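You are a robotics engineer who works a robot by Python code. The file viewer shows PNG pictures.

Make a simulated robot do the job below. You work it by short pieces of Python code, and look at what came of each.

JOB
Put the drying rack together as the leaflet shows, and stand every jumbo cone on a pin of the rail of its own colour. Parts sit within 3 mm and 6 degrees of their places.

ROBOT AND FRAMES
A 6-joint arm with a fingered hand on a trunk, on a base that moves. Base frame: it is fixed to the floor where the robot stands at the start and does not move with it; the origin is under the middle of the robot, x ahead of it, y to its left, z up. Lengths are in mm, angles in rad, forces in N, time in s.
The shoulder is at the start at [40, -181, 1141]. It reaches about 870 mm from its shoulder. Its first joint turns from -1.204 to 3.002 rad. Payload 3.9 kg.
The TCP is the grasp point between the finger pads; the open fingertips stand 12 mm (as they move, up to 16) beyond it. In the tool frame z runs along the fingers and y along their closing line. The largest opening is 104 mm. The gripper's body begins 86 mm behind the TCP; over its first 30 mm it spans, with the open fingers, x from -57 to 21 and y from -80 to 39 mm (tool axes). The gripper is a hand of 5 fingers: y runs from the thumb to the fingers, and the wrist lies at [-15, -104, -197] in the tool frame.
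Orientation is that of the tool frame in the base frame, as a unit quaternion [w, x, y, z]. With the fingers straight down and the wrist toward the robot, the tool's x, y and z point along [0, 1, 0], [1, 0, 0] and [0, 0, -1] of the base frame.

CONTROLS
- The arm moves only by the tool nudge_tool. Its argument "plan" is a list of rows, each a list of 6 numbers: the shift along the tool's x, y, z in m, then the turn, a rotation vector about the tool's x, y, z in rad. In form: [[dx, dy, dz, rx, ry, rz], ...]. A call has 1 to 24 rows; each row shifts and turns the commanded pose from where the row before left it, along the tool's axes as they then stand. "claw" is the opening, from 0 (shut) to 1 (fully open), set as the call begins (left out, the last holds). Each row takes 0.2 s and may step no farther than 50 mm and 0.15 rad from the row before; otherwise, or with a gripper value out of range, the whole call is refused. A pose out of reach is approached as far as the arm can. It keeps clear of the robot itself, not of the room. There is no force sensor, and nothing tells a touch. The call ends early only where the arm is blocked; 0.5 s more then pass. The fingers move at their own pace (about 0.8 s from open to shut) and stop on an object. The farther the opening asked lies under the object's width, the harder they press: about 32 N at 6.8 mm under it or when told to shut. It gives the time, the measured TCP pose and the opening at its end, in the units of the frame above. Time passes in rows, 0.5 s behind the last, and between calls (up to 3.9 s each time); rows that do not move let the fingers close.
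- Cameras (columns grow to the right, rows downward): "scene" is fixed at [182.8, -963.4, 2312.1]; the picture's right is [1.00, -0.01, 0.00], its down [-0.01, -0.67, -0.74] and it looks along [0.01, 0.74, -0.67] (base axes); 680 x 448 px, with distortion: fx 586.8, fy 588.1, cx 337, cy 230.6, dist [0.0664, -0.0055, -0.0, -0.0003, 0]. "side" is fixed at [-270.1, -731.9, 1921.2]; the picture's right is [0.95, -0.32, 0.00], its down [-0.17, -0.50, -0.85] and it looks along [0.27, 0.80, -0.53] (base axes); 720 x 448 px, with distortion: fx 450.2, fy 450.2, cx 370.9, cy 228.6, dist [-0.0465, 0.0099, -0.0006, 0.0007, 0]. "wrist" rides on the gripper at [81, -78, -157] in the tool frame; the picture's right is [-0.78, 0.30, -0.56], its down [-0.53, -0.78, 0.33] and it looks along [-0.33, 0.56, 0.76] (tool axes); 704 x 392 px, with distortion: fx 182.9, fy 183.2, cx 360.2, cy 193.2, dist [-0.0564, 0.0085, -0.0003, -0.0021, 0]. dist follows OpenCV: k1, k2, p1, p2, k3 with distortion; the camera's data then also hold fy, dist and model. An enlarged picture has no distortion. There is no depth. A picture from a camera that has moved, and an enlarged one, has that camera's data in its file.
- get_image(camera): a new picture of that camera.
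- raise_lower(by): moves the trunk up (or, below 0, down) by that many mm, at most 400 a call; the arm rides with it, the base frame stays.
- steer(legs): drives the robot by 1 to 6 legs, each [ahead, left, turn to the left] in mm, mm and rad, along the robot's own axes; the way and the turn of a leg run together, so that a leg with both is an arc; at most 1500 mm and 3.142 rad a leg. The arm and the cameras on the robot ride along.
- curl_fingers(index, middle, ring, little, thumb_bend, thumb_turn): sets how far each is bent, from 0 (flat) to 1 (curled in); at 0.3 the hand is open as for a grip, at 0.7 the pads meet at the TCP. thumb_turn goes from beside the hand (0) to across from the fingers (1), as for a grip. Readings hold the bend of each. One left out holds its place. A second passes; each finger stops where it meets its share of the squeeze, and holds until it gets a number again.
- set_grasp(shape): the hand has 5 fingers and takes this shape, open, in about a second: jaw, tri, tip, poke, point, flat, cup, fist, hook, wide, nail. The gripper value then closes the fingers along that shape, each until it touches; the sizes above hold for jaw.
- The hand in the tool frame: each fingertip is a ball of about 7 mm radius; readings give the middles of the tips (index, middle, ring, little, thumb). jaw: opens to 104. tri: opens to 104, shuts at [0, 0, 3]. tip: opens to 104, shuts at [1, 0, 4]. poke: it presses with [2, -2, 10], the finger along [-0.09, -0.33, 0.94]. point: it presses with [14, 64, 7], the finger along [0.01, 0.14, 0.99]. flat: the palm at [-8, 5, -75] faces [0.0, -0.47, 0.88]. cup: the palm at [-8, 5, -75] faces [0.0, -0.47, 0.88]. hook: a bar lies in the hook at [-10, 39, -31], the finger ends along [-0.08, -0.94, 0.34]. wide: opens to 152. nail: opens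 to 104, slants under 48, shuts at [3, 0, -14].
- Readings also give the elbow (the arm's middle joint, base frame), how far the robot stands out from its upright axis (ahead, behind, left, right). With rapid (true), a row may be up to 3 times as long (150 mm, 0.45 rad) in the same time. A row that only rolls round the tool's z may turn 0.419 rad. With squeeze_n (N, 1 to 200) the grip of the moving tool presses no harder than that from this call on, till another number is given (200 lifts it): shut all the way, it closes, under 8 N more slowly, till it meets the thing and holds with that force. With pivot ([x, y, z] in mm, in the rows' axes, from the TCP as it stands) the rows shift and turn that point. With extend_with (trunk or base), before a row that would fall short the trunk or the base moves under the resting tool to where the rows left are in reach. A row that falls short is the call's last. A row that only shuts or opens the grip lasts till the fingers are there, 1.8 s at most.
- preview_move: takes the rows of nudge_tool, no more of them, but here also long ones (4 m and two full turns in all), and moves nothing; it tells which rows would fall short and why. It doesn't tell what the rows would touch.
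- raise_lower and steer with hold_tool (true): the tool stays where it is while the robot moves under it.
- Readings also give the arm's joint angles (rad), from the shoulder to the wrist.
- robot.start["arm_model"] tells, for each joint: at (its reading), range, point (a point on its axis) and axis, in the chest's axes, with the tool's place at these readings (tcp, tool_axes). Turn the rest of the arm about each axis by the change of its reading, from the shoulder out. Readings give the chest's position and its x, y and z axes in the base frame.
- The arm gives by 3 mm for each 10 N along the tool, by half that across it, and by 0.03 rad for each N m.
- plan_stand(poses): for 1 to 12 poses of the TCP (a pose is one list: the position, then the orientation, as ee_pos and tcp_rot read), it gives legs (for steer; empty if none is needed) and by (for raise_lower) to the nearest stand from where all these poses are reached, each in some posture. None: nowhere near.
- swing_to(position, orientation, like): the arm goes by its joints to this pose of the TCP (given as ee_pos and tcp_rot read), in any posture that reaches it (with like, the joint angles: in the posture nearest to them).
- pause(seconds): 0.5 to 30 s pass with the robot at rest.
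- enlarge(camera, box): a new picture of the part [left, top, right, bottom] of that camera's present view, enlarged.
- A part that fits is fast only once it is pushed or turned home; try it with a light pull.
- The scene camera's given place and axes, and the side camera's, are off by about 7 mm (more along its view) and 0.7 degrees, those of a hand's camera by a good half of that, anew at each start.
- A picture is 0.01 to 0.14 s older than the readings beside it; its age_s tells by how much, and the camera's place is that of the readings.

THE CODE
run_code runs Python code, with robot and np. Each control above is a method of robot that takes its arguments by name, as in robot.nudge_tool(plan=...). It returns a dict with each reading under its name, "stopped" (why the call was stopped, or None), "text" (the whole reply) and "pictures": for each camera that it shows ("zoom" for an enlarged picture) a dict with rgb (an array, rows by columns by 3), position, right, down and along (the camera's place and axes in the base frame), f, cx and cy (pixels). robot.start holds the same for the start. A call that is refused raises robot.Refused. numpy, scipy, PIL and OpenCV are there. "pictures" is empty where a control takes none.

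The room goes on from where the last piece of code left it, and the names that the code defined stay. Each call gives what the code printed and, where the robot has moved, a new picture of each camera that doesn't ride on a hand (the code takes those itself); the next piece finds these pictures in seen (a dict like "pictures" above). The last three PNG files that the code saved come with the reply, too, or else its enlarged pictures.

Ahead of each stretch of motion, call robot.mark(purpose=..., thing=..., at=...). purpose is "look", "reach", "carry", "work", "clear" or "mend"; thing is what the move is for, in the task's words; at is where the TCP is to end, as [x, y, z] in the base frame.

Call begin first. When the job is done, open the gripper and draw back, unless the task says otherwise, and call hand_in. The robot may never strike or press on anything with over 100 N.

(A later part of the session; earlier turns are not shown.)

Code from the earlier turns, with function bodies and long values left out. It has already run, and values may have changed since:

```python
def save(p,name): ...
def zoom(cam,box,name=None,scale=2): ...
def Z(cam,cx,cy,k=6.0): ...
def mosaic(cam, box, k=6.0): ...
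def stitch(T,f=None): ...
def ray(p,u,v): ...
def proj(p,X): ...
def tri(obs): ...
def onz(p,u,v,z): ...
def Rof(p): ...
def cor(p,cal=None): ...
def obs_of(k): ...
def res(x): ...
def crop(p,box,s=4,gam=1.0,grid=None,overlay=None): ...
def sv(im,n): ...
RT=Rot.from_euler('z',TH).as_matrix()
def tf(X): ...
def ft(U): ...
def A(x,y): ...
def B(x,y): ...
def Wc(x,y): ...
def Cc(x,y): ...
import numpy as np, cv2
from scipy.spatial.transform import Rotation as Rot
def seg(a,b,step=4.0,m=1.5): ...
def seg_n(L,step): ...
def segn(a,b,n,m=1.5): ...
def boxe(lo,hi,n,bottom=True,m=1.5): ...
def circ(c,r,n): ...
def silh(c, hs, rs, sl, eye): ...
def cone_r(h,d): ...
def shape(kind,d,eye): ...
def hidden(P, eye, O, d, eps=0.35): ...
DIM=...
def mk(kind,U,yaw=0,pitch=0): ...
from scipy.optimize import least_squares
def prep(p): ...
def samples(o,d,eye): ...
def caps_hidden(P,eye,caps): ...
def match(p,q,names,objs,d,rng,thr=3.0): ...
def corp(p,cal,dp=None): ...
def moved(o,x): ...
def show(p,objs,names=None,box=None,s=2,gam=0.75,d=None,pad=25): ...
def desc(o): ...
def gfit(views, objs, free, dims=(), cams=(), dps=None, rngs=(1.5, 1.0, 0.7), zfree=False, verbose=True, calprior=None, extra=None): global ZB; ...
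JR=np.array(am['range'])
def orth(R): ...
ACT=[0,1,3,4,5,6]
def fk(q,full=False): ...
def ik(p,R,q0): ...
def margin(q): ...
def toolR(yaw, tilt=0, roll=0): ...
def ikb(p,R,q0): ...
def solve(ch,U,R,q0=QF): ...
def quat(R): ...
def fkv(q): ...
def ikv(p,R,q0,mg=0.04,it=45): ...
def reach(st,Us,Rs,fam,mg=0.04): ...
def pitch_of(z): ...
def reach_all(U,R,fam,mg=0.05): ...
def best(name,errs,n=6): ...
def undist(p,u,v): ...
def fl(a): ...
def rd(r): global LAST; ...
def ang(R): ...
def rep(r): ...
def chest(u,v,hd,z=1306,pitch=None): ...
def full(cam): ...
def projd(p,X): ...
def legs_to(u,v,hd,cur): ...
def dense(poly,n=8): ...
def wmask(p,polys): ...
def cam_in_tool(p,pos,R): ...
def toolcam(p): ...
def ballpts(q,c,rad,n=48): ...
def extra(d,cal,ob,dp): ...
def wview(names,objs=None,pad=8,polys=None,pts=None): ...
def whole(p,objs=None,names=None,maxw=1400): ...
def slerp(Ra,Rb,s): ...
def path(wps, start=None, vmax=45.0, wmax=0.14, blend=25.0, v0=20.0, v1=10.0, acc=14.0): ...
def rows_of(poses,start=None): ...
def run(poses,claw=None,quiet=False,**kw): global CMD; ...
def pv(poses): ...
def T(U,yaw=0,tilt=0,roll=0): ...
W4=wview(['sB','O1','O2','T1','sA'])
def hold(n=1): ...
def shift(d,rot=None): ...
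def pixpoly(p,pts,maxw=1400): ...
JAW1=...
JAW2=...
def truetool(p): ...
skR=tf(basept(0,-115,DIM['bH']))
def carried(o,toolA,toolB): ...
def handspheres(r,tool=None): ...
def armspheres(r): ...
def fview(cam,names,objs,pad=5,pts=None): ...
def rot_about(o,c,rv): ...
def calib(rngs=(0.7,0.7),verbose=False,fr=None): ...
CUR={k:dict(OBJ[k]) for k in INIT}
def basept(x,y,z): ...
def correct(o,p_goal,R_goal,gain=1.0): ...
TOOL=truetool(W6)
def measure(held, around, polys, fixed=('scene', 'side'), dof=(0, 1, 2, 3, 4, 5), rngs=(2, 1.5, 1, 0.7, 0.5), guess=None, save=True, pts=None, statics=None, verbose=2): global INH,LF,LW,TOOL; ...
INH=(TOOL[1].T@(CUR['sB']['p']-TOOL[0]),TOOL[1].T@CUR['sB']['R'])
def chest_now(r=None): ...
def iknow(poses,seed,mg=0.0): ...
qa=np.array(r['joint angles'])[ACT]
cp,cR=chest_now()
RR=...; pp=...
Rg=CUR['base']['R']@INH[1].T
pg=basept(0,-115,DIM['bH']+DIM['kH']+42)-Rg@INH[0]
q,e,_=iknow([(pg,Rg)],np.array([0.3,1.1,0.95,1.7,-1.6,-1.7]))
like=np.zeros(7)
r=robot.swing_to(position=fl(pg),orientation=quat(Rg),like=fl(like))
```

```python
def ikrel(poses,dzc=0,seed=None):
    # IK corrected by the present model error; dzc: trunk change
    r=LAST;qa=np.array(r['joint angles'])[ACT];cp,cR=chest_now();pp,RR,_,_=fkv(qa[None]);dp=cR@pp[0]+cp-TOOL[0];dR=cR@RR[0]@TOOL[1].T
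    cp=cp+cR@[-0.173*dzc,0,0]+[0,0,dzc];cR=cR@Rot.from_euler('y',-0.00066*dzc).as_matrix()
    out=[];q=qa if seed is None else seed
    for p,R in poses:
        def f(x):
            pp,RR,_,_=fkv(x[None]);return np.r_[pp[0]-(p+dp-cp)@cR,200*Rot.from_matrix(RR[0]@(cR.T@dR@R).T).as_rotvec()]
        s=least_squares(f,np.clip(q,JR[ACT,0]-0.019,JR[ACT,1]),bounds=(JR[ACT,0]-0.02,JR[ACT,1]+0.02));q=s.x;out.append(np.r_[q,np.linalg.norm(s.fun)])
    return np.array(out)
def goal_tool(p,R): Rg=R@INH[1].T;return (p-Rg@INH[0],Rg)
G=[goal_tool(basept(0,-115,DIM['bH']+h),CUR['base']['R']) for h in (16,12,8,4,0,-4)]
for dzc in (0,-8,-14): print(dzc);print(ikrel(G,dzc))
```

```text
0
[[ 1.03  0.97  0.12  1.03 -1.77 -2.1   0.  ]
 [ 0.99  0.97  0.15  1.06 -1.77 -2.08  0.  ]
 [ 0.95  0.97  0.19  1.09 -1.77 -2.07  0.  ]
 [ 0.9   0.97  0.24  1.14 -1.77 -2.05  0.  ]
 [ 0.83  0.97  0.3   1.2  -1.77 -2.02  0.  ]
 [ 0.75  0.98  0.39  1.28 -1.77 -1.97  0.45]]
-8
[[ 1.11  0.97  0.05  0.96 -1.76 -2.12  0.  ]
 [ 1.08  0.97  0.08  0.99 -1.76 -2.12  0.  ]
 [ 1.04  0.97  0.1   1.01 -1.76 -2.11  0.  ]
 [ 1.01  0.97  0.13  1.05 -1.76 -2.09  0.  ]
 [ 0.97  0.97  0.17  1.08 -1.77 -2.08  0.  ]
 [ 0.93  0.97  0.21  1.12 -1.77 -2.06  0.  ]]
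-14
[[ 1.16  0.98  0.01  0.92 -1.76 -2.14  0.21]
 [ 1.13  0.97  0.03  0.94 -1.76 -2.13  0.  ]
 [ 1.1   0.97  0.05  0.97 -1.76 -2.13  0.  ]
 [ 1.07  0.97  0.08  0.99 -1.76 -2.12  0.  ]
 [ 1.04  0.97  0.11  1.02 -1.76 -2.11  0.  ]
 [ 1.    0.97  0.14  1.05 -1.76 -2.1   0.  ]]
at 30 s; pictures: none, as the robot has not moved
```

```python
robot.mark(purpose='carry',thing='side of the rack',at=fl(G[4][0]))
CMD=TOOL
r=run(path([G[0]],vmax=8,wmax=0.02,v0=6,v1=4,acc=4)+[G[0]]);print(r['joint angles'],[l for l in r['text'].split('\n') if 'reach' in l])
measure('sB',['T5','O4'],[JAW1,JAW2],pts=[basept(-80,-140,0),basept(0,115,20)]);print('goal',tf(basept(0,-115,DIM['bH'])))
```

```text
t 31.0 U [ 871.97 -150.61   85.91] [99.2   2.44  2.91] err [-0.43  0.46  0.62] [-0.01  0.4  -0.34] w 1.8
[1.023, 0.969, 0.0, 0.126, 1.03, -1.768, -2.087] []
dp 0 [-0.32, -1.09, 0.85] [-0.064, -0.063, -0.008]
n 1031 med 0.53 inl 0.89
sB [864.42, -152.47, 32.94, 0.06, 0.22, -0.07] sd [0.12, 0.1, 0.19, 0.1, 0.16, 0.08] [('wr', 118, 125), ('sc', 119, 146), ('si', 87, 135)]
n 400 med 0.63 inl 0.81
tool [ 871.8  -151.36   85.46] [99.36  2.32  2.83] vs cmd [-0.59 -0.29  0.17] inhand [ 4.87 -2.02 52.79]
goal [ 865.15 -152.04   16.54]
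at 31 s; pictures: scene, side, a.png, b.png, c.png
```

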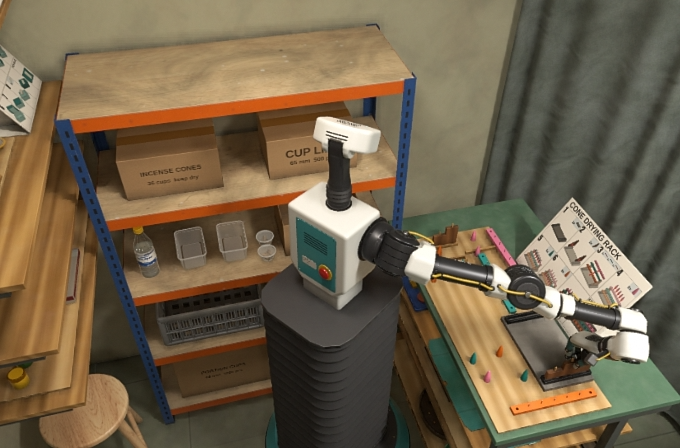

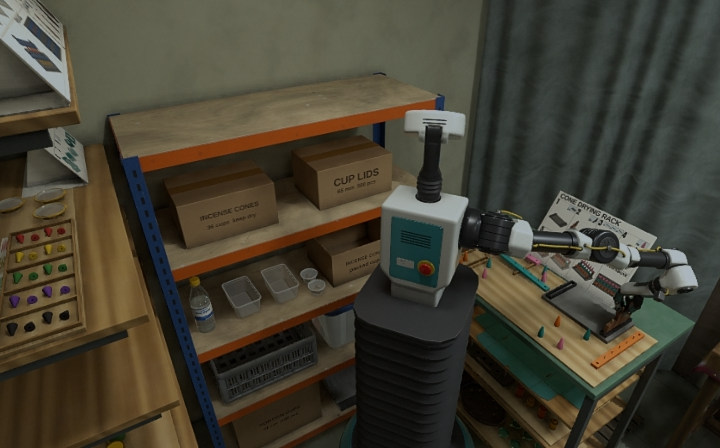

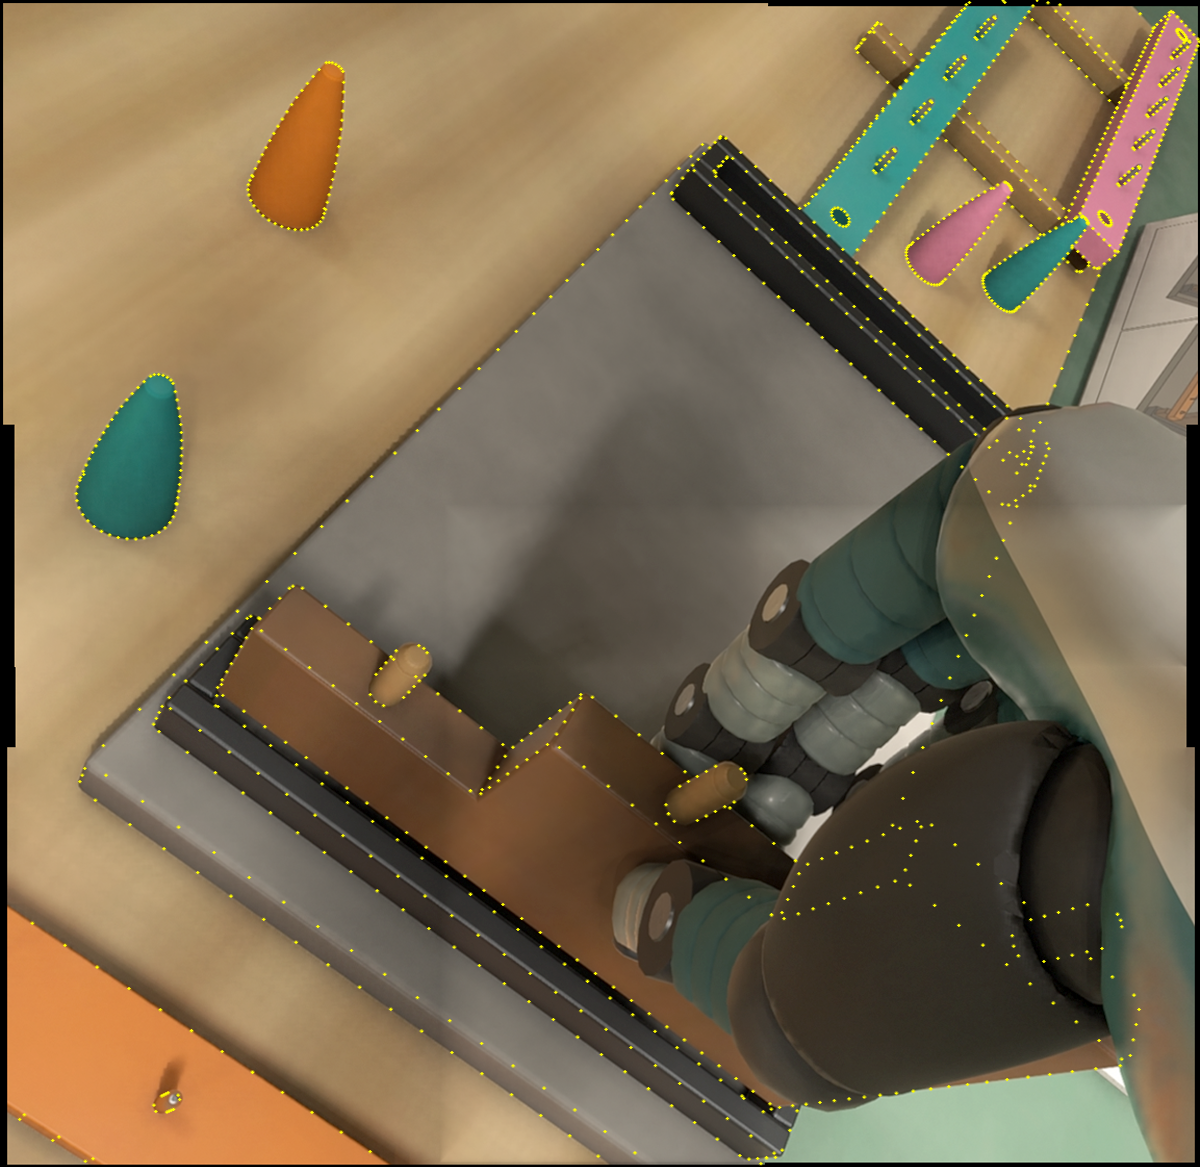

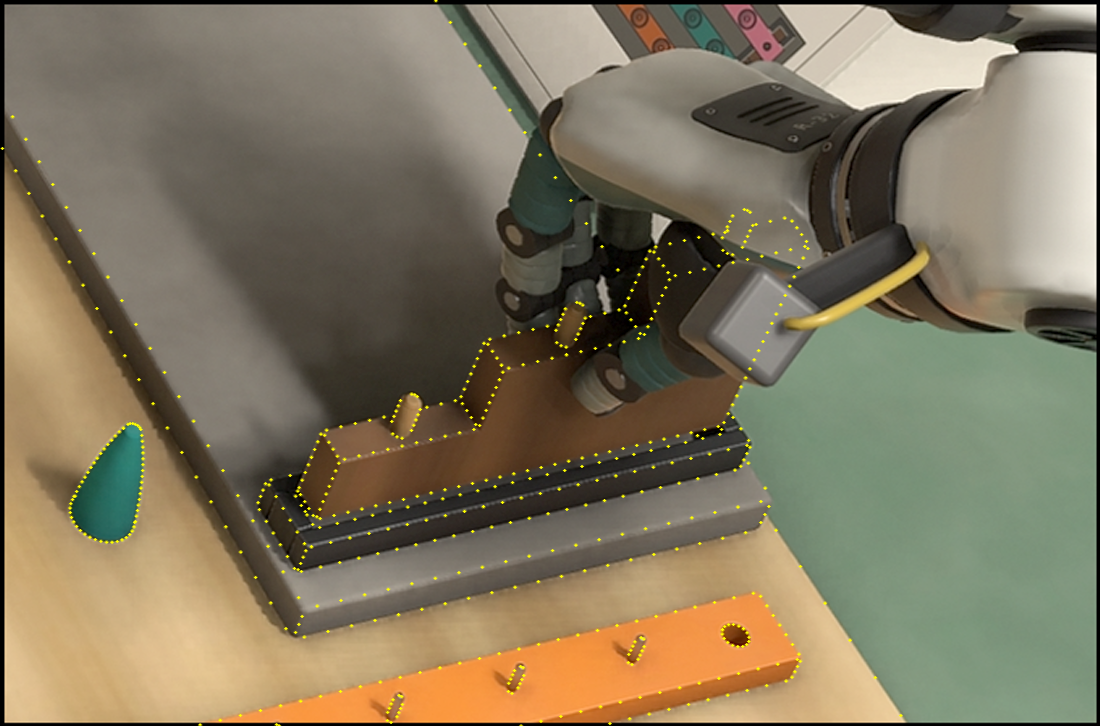

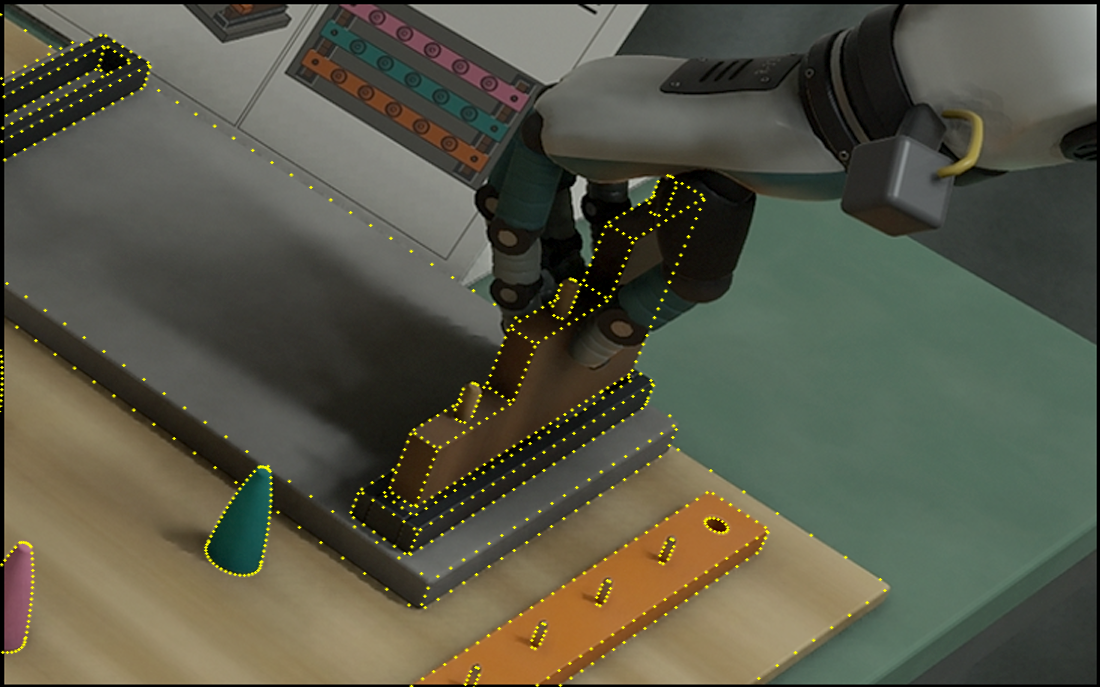

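```python
robot.mark(purpose='work',thing='side of the rack',at=fl(G[4][0]))
d=tf(basept(0,-115,DIM['bH']))-tf(CUR['sB']['p']);print(d)
ps=[shift([d[0],d[1],z],[0,-0.15,0]) for z in (-0.5,-1.5,-3.5,-6,-9,-12,-15,-17.5)]
r=run(ps);print(r['joint angles'],r['fingertips'],[l for l in r['text'].split('\n') if 'reach' in l])
measure('sB',['T5','O4'],[JAW1,JAW2],pts=[basept(-80,-140,0),basept(0,115,20)],rngs=(3,2,1.5,1,0.7,0.5));print('goal',tf(basept(0,-115,DIM['bH'])))
```

```text
[  0.74   0.44 -16.4 ]
t 33.0 U [ 872.33 -150.39   67.81] [99.34  2.69  2.39] err [-0.8   0.25  0.02] [ 0.33  0.08 -0.22] w 1.8
[0.834, 0.974, 0.0, 0.305, 1.206, -1.772, -2.012] [[5.5, 9.1, 4.2], [-11.0, 7.3, 4.3], [-26.8, 3.9, 0.2], [-42.3, 2.2, -13.0], [0.2, -12.1, 2.5]] []
dp 0 [-0.97, 0.32, 0.36] [0.09, -0.063, -0.122]
n 1065 med 0.54 inl 0.85
sB [865.99, -151.36, 15.98, 0.28, -0.26, 0.51] sd [0.2, 0.31, 0.27, 0.34, 0.27, 0.14] [('wr', 90, 96), ('sc', 87, 110), ('si', 64, 98)]
n 302 med 0.76 inl 0.8
tool [ 872.76 -150.65   68.42] [99.42  2.59  2.28] vs cmd [-0.38 -0.02  0.63] inhand [ 4.7  -1.97 52.64]
goal [ 865.15 -152.04   16.54]
at 33 s; pictures: scene, side, a.png, b.png, c.png
```

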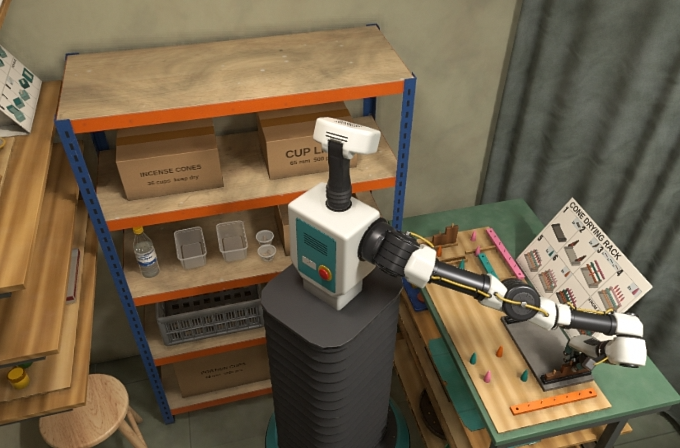

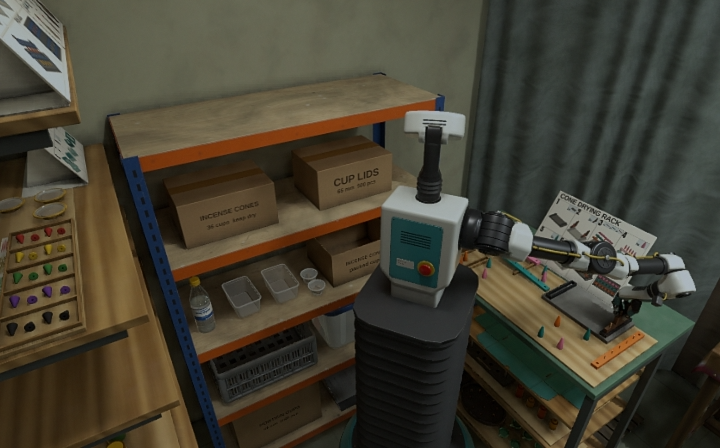

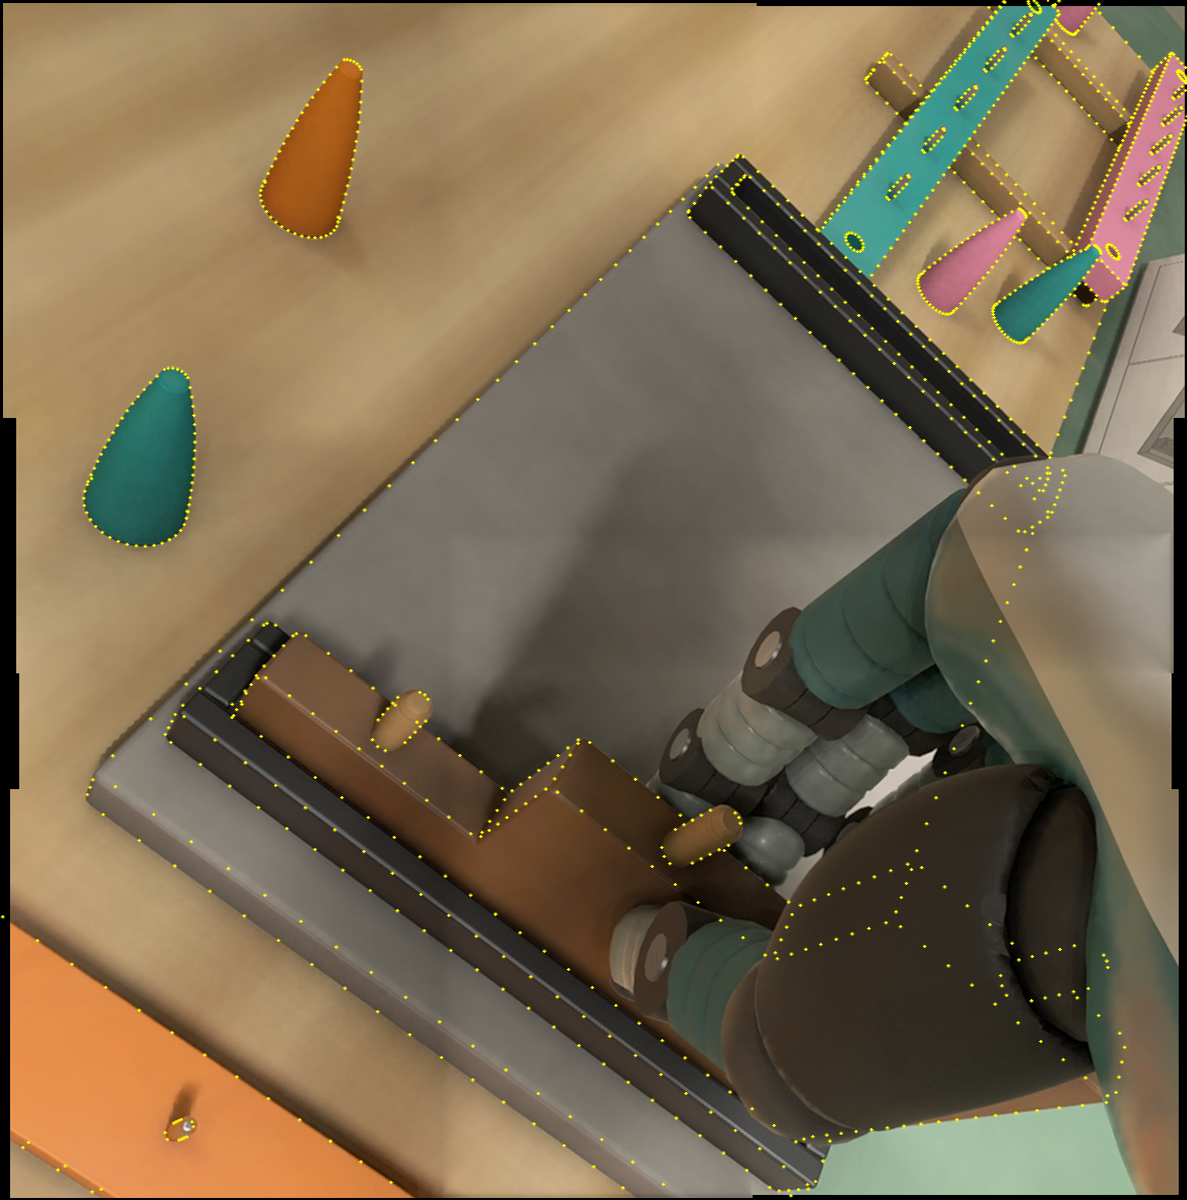

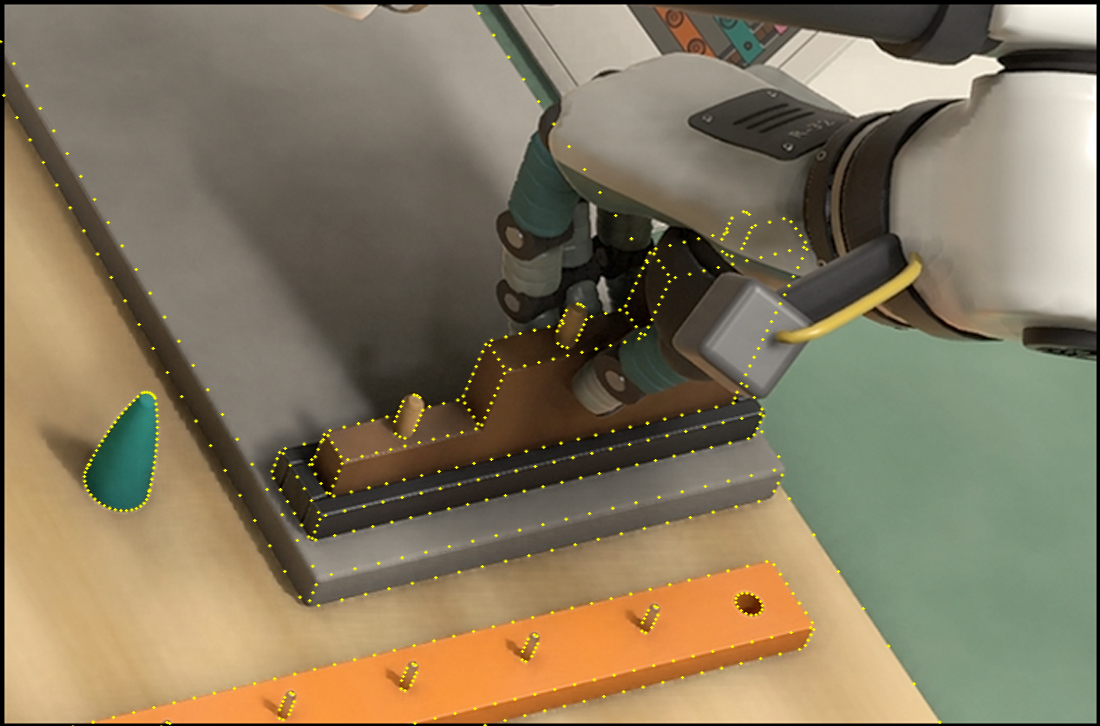

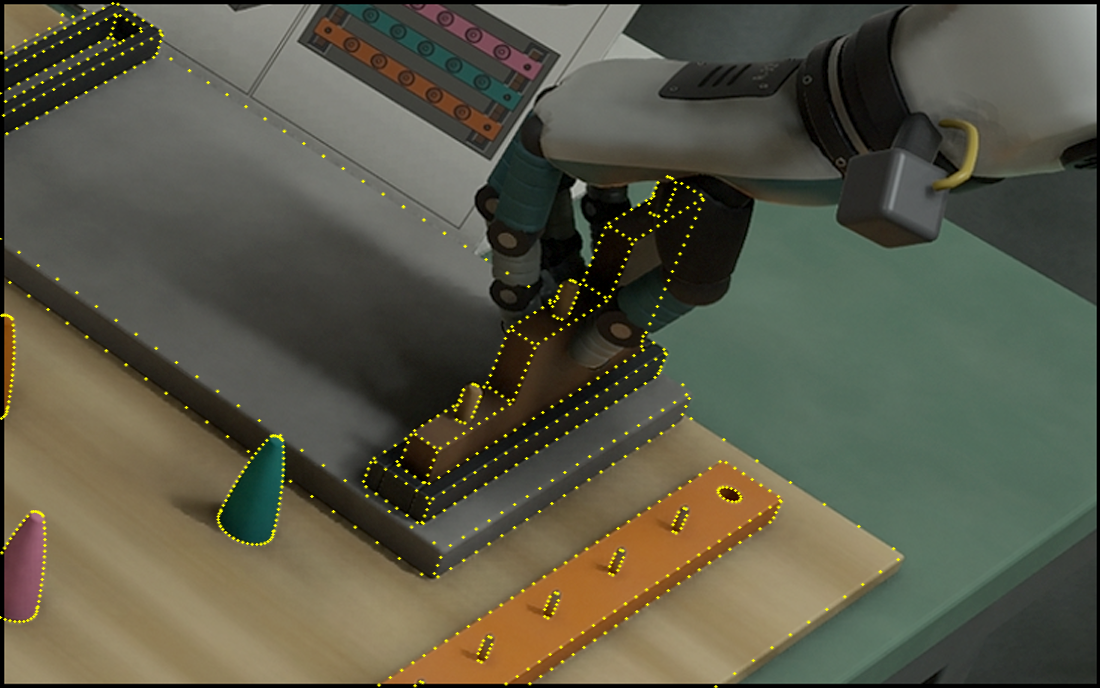

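```python
c_in=CMD
r=run([shift([0,0,z]) for z in (-2,-4,-4)]);print(r['joint angles'],[l for l in r['text'].split('\n') if 'reach' in l])
measure('sB',['T5','O4'],[JAW1,JAW2],pts=[basept(-80,-140,0),basept(0,115,20)],save=False)
r=run([shift([0,0,z]) for z in (3,6,7.5)]);print(r['joint angles'],[l for l in r['text'].split('\n') if 'reach' in l])
measure('sB',['T5','O4'],[JAW1,JAW2],pts=[basept(-80,-140,0),basept(0,115,20)],save=False,rngs=(3,2,1.5,1,0.7,0.5))
sv(whole(LF['scene'],CUR,maxw=1000),'a.png')
```

```text
t 33.6 U [ 872.35 -150.29   67.51] [99.32  2.56  2.3 ] err [-0.78  0.35  3.72] [ 0.21 -0.03 -0.25] w 1.9
[0.775, 0.981, 0.0, 0.372, 1.262, -1.772, -1.977] []
dp 0 [-0.91, -0.04, 0.43] [0.054, -0.073, -0.129]
n 1068 med 0.58 inl 0.85
sB [865.99, -151.47, 16.16, 0.2, -0.27, 0.15] sd [0.19, 0.28, 0.27, 0.31, 0.27, 0.13] [('wr', 91, 96), ('sc', 87, 106), ('si', 70, 110)]
n 309 med 0.7 inl 0.8
tool [ 872.67 -150.3    68.17] [99.39  2.48  2.21] vs cmd [-0.46  0.34  4.39] inhand [ 4.77 -2.32 52.18]
t 34.7 U [ 870.75 -150.54   72.21] [99.68  2.59  2.4 ] err [-2.38  0.1   0.92] [0.22 0.08 0.12] w 1.8
[0.62, 1.018, 0.0, 0.559, 1.412, -1.777, -1.873] []
dp 0 [1.03, -1.86, 0.83] [0.056, -0.024, 0.03]
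n 1036 med 0.52 inl 0.85
sB [865.21, -151.8, 19.49, 0.29, 0.18, -0.36] sd [0.18, 0.24, 0.22, 0.27, 0.25, 0.11] [('wr', 90, 99), ('sc', 94, 112), ('si', 83, 124)]
n 333 med 0.72 inl 0.8
tool [ 872.27 -150.27   71.77] [99.79  2.45  2.52] vs cmd [-0.87  0.36  0.49] inhand [ 4.91 -2.54 52.49]
at 35 s; pictures: scene, side, a.png
```

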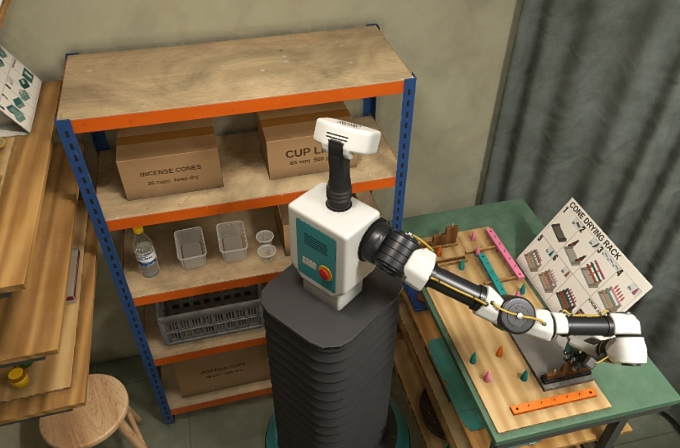

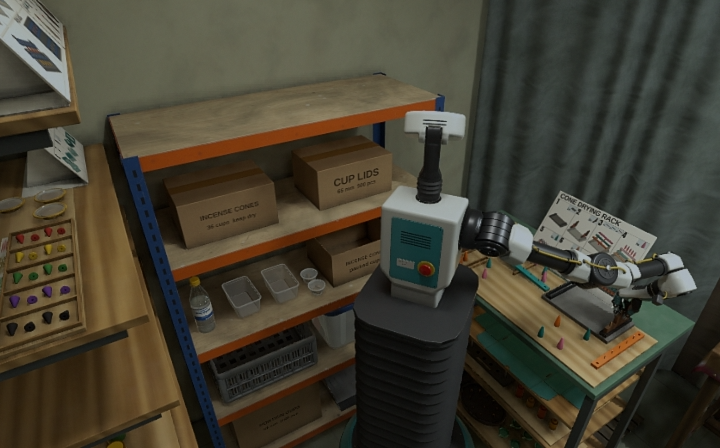

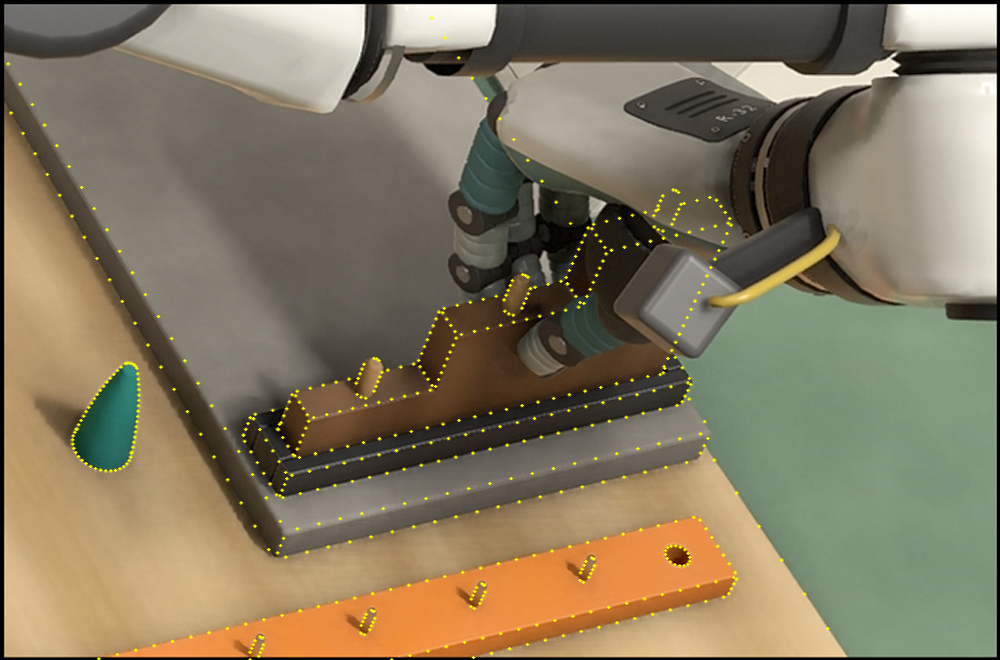

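```python
r=robot.raise_lower(by=-11);rep(r);CMD=(CMD[0]-[0,0,11],CMD[1])
measure('sB',['T5','O4'],[JAW1,JAW2],pts=[basept(-80,-140,0),basept(0,115,20)],save=False,rngs=(3,2,1.5,1,0.7,0.5));print(r['fingertips'])
```

```text
t 35.4 U [ 872.26 -150.68   68.61] yaw/tilt/roll [99.68  2.54  2.18] w 1.9 stop None
  q [0.599, 1.035, 0.0, 0.595, 1.447, -1.778, -1.854] chest [193.8, 203.4, 1266.4] [0.6655, 0.7461, -0.0205] base [209.8, 223.3, 0.843]
dp 0 [0.46, -0.33, 0.54] [0.073, -0.126, -0.003]
n 1052 med 0.58 inl 0.85
sB [865.18, -151.63, 15.89, 0.1, -0.14, 0.04] sd [0.18, 0.25, 0.23, 0.28, 0.25, 0.11] [('wr', 89, 98), ('sc', 89, 108), ('si', 82, 125)]
n 328 med 0.73 inl 0.79
tool [ 871.99 -150.52   67.79] [99.8   2.45  2.14] vs cmd [-1.14  0.12  7.5 ] inhand [ 4.95 -2.15 52.07]
[[5.5, 9.1, 4.2], [-11.0, 7.3, 4.3], [-26.8, 3.9, 0.2], [-42.3, 2.2, -13.0], [0.2, -12.1, 2.5]]
at 35 s; pictures: scene, side, 222_zoom.png, 223_zoom.png, 224_zoom.png
```

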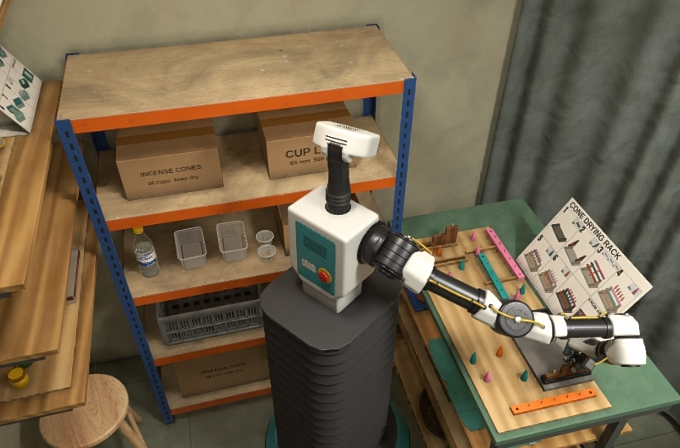

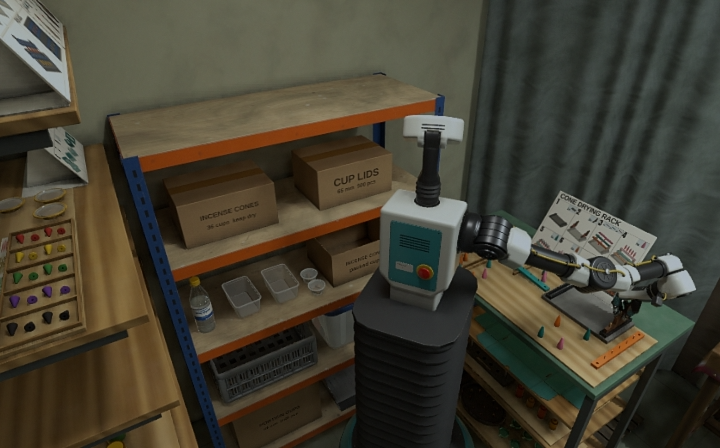

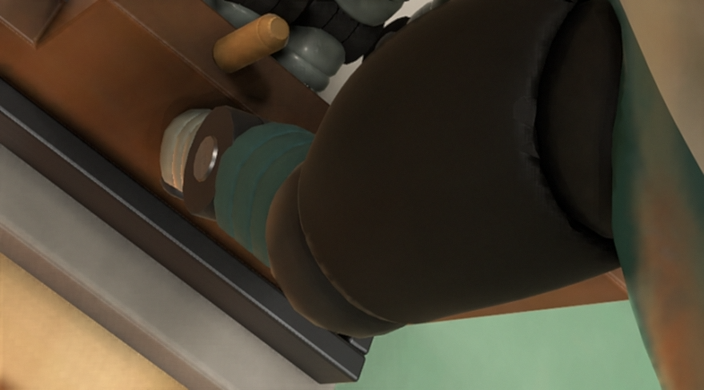

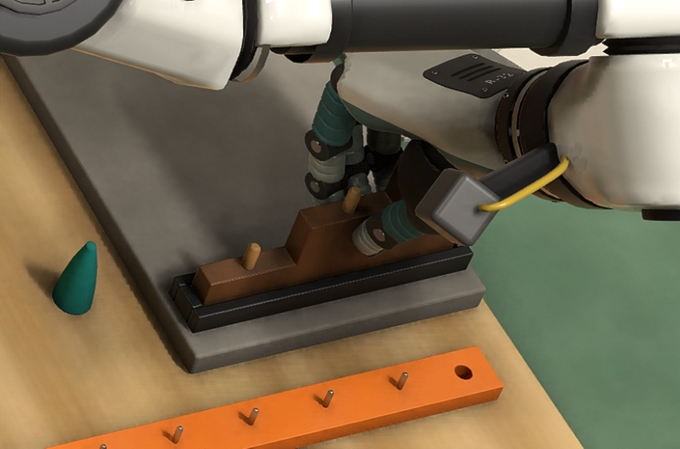

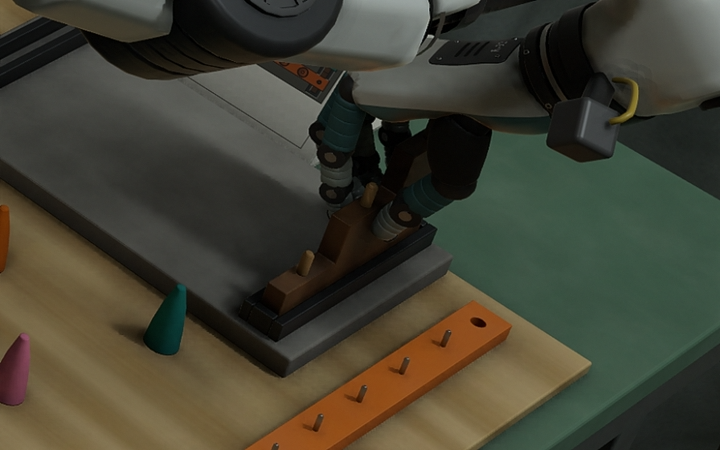

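```python
r=run([shift([0,0,z]) for z in (4,8,9.5)]);print(r['joint angles'])
measure('sB',['T5','O4'],[JAW1,JAW2],pts=[basept(-80,-140,0),basept(0,115,20)],save=False,rngs=(2,1.5,1,0.7,0.5));sv(whole(LF['scene'],CUR,maxw=700),'a.png')
```

```text
t 36.4 U [ 871.48 -150.5    69.81] [99.79  2.5   2.54] err [-1.65  0.14  0.02] [0.11 0.19 0.23] w 1.4
[0.531, 1.058, 0.0, 0.674, 1.515, -1.768, -1.805]
dp 0 [0.51, -0.79, 0.05] [0.102, -0.031, -0.052]
n 1055 med 0.53 inl 0.86
sB [865.13, -151.73, 17.86, 0.07, -0.03, -0.11] sd [0.17, 0.23, 0.22, 0.26, 0.25, 0.1] [('wr', 89, 101), ('sc', 91, 111), ('si', 82, 128)]
n 337 med 0.75 inl 0.78
tool [ 871.91 -150.28   70.5 ] [99.79  2.5   2.47] vs cmd [-1.22  0.35  0.71] inhand [ 4.65 -2.56 52.82]
at 36 s; pictures: scene, side, a.png
```

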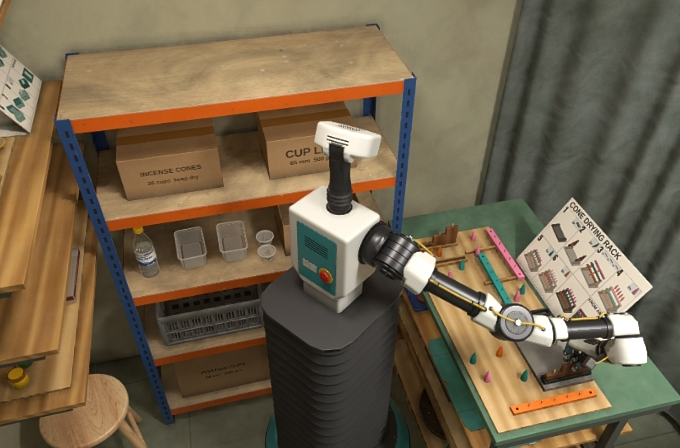

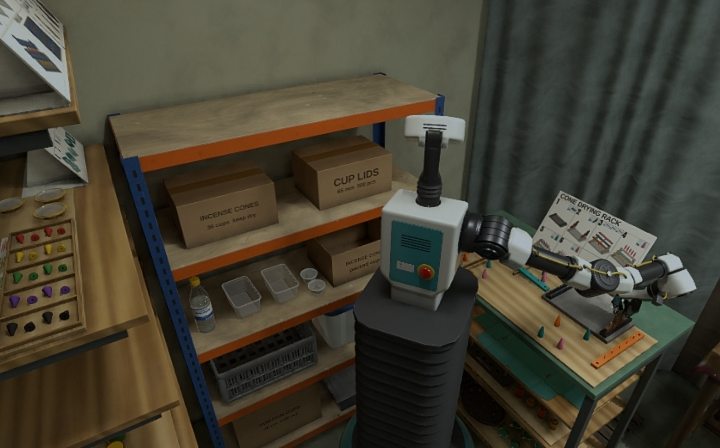

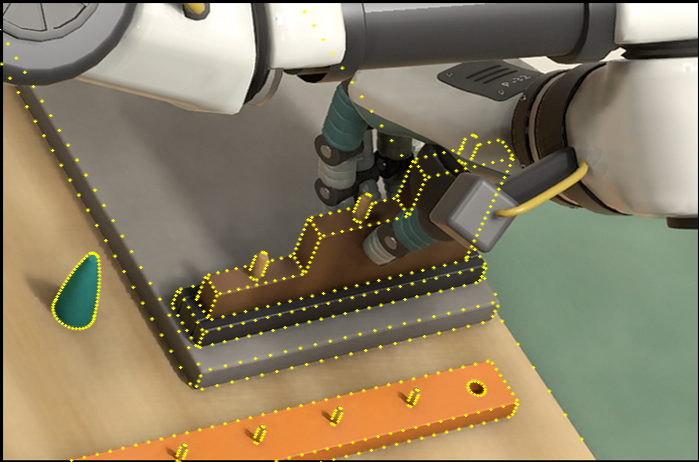

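```python
r=run([shift([0,-0.2,-1.5]),shift([0,-0.2,-3])])
INH_side=(np.array([4.9,-2.1,52.6]),INH[1].copy())
robot.mark(purpose='clear',thing='side of the rack',at=fl(CMD[0]+[0,0,80]))
r=run(hold(2),claw=0.32)
g=(CUR['sA']['p']-(CUR['sA']['R']@INH_side[1].T)@INH_side[0],CUR['sA']['R']@INH_side[1].T);print(tf(g[0]),ang(g[1]))
c0=CMD
ps=path([(c0[0]+RT@[0,0,78],c0[1]),(c0[0]+RT@[-40,120,85],c0[1]),(g[0]+RT@[10,-70,88],g[1]),(g[0]+RT@[0,0,85],g[1]),(g[0],g[1])],vmax=47,v0=12,v1=7,acc=10,blend=16)
print(len(ps),[tf(p[0]).round(0).tolist() for p in ps]);print(pv(ps)[:150])
```

```text
t 37.1 U [ 872.42 -150.     68.41] [99.67  2.61  2.52] err [-0.71  0.84  1.62] [0.22 0.19 0.12] w 1.7
t 38.6 U [ 871.14 -148.88   69.31] [99.79  2.59  2.4 ] err [-1.99  1.95  2.52] [0.22 0.08 0.23] w 34.9
[723.25 477.93  52.38] [99.87  2.68  2.46]
22 [[873.0, -151.0, 78.0], [873.0, -151.0, 99.0], [873.0, -151.0, 130.0], [865.0, -128.0, 146.0], [851.0, -85.0, 149.0], [837.0, -43.0, 151.0], [826.0, 0.0, 151.0], [816.0, 44.0, 150.0], [806.0, 87.0, 149.0], [796.0, 130.0, 148.0], [787.0, 174.0, 146.0], [777.0, 217.0, 145.0], [767.0, 261.0, 144.0], [757.0, 304.0, 143.0], [747.0, 348.0, 142.0], [737.0, 391.0, 141.0], [729.0, 435.0, 139.0], [724.0, 474.0, 133.0], [723.0, 478.0, 101.0], [723.0, 478.0, 75.0], [723.0, 478.0, 59.0], [723.0, 478.0, 52.0]]
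every row is in reach
fingertips at the last pose, as now bent (base frame): [[578.0, 649.0, 860.0], [593.0, 656.0, 860.0], [608.0, 662.0, 863.0], [62
at 39 s; pictures: scene, side
```

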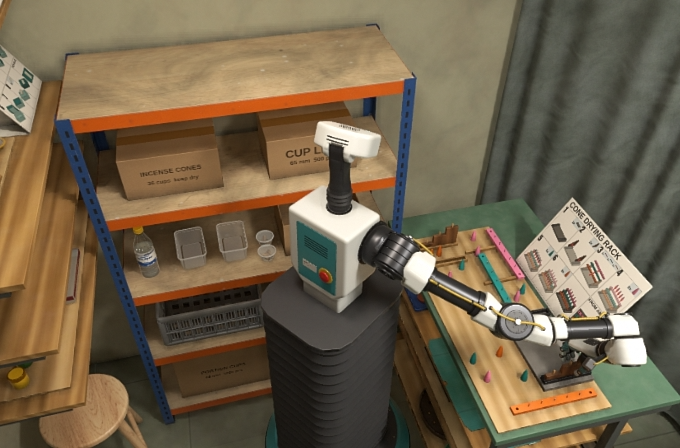

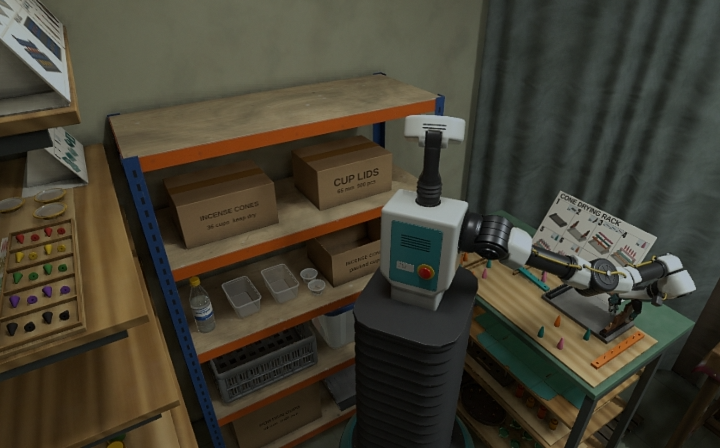

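```python
def path(wps,start=None,vmax=46.,wmax=0.14,blend=16.,v0=10.,v1=6.,acc=13.,alat=16.):
    P=[start or CMD]+list(wps);X=[];Rs=[]
    for (pa,Ra),(pb,Rb) in zip(P[:-1],P[1:]):
        rv=Rot.from_matrix(Ra.T@Rb).as_rotvec();n=max(1,int(np.ceil(max(np.linalg.norm(pb-pa),np.linalg.norm(rv)*vmax/wmax))));s=np.arange(n)/n
        X+=list(pa+(pb-pa)*s[:,None]);Rs+=list(Ra@Rot.from_rotvec(rv*s[:,None]).as_matrix())
    X.append(P[-1][0]);Rs.append(P[-1][1]);X=np.array(X);N=len(X)
    if len(P)>2 and blend>0:
        cs=np.vstack([np.zeros(3),np.cumsum(X,0)]);i=np.arange(N);h=np.minimum(int(blend),np.minimum(i,N-1-i)//2);X=(cs[i+h+1]-cs[i-h])/(2*h+1)[:,None]
    v=np.full(N,vmax)
    if N>14:
        k=np.linalg.norm(X[12:]-2*X[6:-6]+X[:-12],axis=1)/36;v[6:-6]=np.minimum(vmax,np.sqrt(alat/np.maximum(k,1e-6)))
    v[0]=min(v[0],v0*0.5);v[-1]=min(v[-1],v1*0.4)
    for i in range(1,N): v[i]=min(v[i],np.sqrt(v[i-1]**2+2*acc))
    for i in range(N-2,-1,-1): v[i]=min(v[i],np.sqrt(v[i+1]**2+2*acc*0.75))
    t=np.r_[0,np.cumsum(2/(v[1:]+v[:-1]))];n=max(1,int(np.ceil(t[-1])));s=np.interp(np.arange(1,n+1)*t[-1]/n,t,np.arange(N));out=[]
    for x in s:
        i=min(int(x),N-2);f=x-i;out.append((X[i]*(1-f)+X[i+1]*f,slerp(Rs[i],Rs[i+1],f)))
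    out[-1]=P[-1];return out
def up(p,z): return (p[0]+[0,0,z],p[1])
def off(p,d): return (p[0]+RT@np.array(d,float),p[1])
ps=path([up(c0,80),off(c0,[-45,140,86]),off(g,[10,-70,88]),up(g,85),off(g,[0.5,0.3,-0.5])],vmax=48,acc=18,alat=22,blend=18)
print(len(ps),[tf(p[0]).round(0).tolist() for p in ps])
```

```text
59 [[873.0, -151.0, 78.0], [873.0, -151.0, 91.0], [873.0, -151.0, 105.0], [873.0, -151.0, 119.0], [873.0, -150.0, 133.0], [872.0, -146.0, 143.0], [869.0, -137.0, 147.0], [864.0, -124.0, 148.0], [860.0, -111.0, 149.0], [856.0, -97.0, 149.0], [852.0, -84.0, 150.0], [847.0, -71.0, 150.0], [843.0, -58.0, 151.0], [839.0, -44.0, 151.0], [835.0, -31.0, 152.0], [831.0, -18.0, 152.0], [827.0, -4.0, 152.0], [824.0, 9.0, 152.0], [821.0, 23.0, 152.0], [817.0, 36.0, 151.0], [814.0, 50.0, 151.0], [811.0, 64.0, 151.0], [808.0, 77.0, 150.0], [805.0, 91.0, 150.0], [802.0, 105.0, 149.0], [799.0, 118.0, 149.0], [796.0, 132.0, 149.0], [793.0, 145.0, 148.0], [790.0, 159.0, 148.0], [787.0, 173.0, 147.0], [783.0, 186.0, 147.0], [780.0, 200.0, 147.0], [777.0, 213.0, 146.0], [774.0, 227.0, 146.0], [771.0, 241.0, 145.0], [768.0, 254.0, 145.0], [765.0, 268.0, 145.0], [762.0, 282.0, 144.0], [759.0, 295.0, 144.0], [756.0, 309.0, 143.0], [753.0, 322.0, 143.0], [750.0, 336.0, 143.0], [746.0, 350.0, 142.0], [743.0, 363.0, 142.0], [740.0, 377.0, 141.0], [737.0, 391.0, 141.0], [734.0, 404.0, 140.0], [732.0, 418.0, 140.0], [730.0, 432.0, 139.0], [728.0, 446.0, 139.0], [726.0, 459.0, 138.0], [724.0, 471.0, 135.0], [723.0, 477.0, 127.0], [723.0, 478.0, 114.0], [723.0, 478.0, 101.0], [724.0, 478.0, 87.0], [724.0, 478.0, 73.0], [724.0, 478.0, 59.0], [724.0, 478.0, 52.0]]
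at 39 s; pictures: none, as the robot has not moved
```

```python
_path=path
def path(wps,**k): return _path(wps,**{a:(float(b) if a!='start' else b) for a,b in k.items()})
ps=path([up(c0,80),off(c0,[-45,140,86]),off(g,[10,-70,88]),up(g,85),off(g,[0.5,0.3,-0.5])],vmax=48,acc=20,alat=24,blend=18,v0=16,v1=8)
print(len(ps),[tf(p[0]).round(0).tolist() for p in ps])
robot.mark(purpose='reach',thing='second side of the rack',at=fl(g[0]))
if len(ps)<=26:
    r=run(ps);print(r['joint angles'])
    HALF1=pixpoly(W4,[(765,560),(810,470),(900,380),(950,315),(1140,232),(1250,560),(960,690),(850,640)]);HALF2=pixpoly(W4,[(690,850),(720,790),(890,820),(960,690),(1300,600),(1300,965),(715,965)])
    measure(None,['sA','O1','O2','T1'],[HALF1,HALF2,JAW2]);print('want',tf(g[0]))
```

```text
22 [[873.0, -151.0, 84.0], [873.0, -151.0, 117.0], [872.0, -148.0, 141.0], [866.0, -129.0, 148.0], [854.0, -92.0, 149.0], [840.0, -48.0, 151.0], [827.0, -4.0, 152.0], [816.0, 41.0, 151.0], [806.0, 87.0, 150.0], [796.0, 132.0, 149.0], [786.0, 177.0, 147.0], [775.0, 222.0, 146.0], [765.0, 267.0, 145.0], [755.0, 312.0, 143.0], [745.0, 358.0, 142.0], [735.0, 403.0, 141.0], [728.0, 444.0, 139.0], [724.0, 470.0, 136.0], [723.0, 478.0, 119.0], [724.0, 478.0, 86.0], [724.0, 478.0, 62.0], [724.0, 478.0, 52.0]]
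t 43.3 U [720.09 481.15  53.81] [99.91  2.98  2.56] err [-3.66  2.92  1.92] [0.28 0.14 0.05] w 34.9
[0.616, -0.23, 0.0, 1.297, 0.415, -1.553, -0.949]
dp 0 [0.34, -0.93, -0.26] [0.121, 0.141, 0.004]
n 375 med 0.5 inl 0.9
tool [719.58 479.55  54.16] [100.01   2.9    2.57] vs cmd [-4.17  1.32  2.28] inhand 
want [723.25 477.93  52.38]
at 43 s; pictures: scene, side, a.png
```

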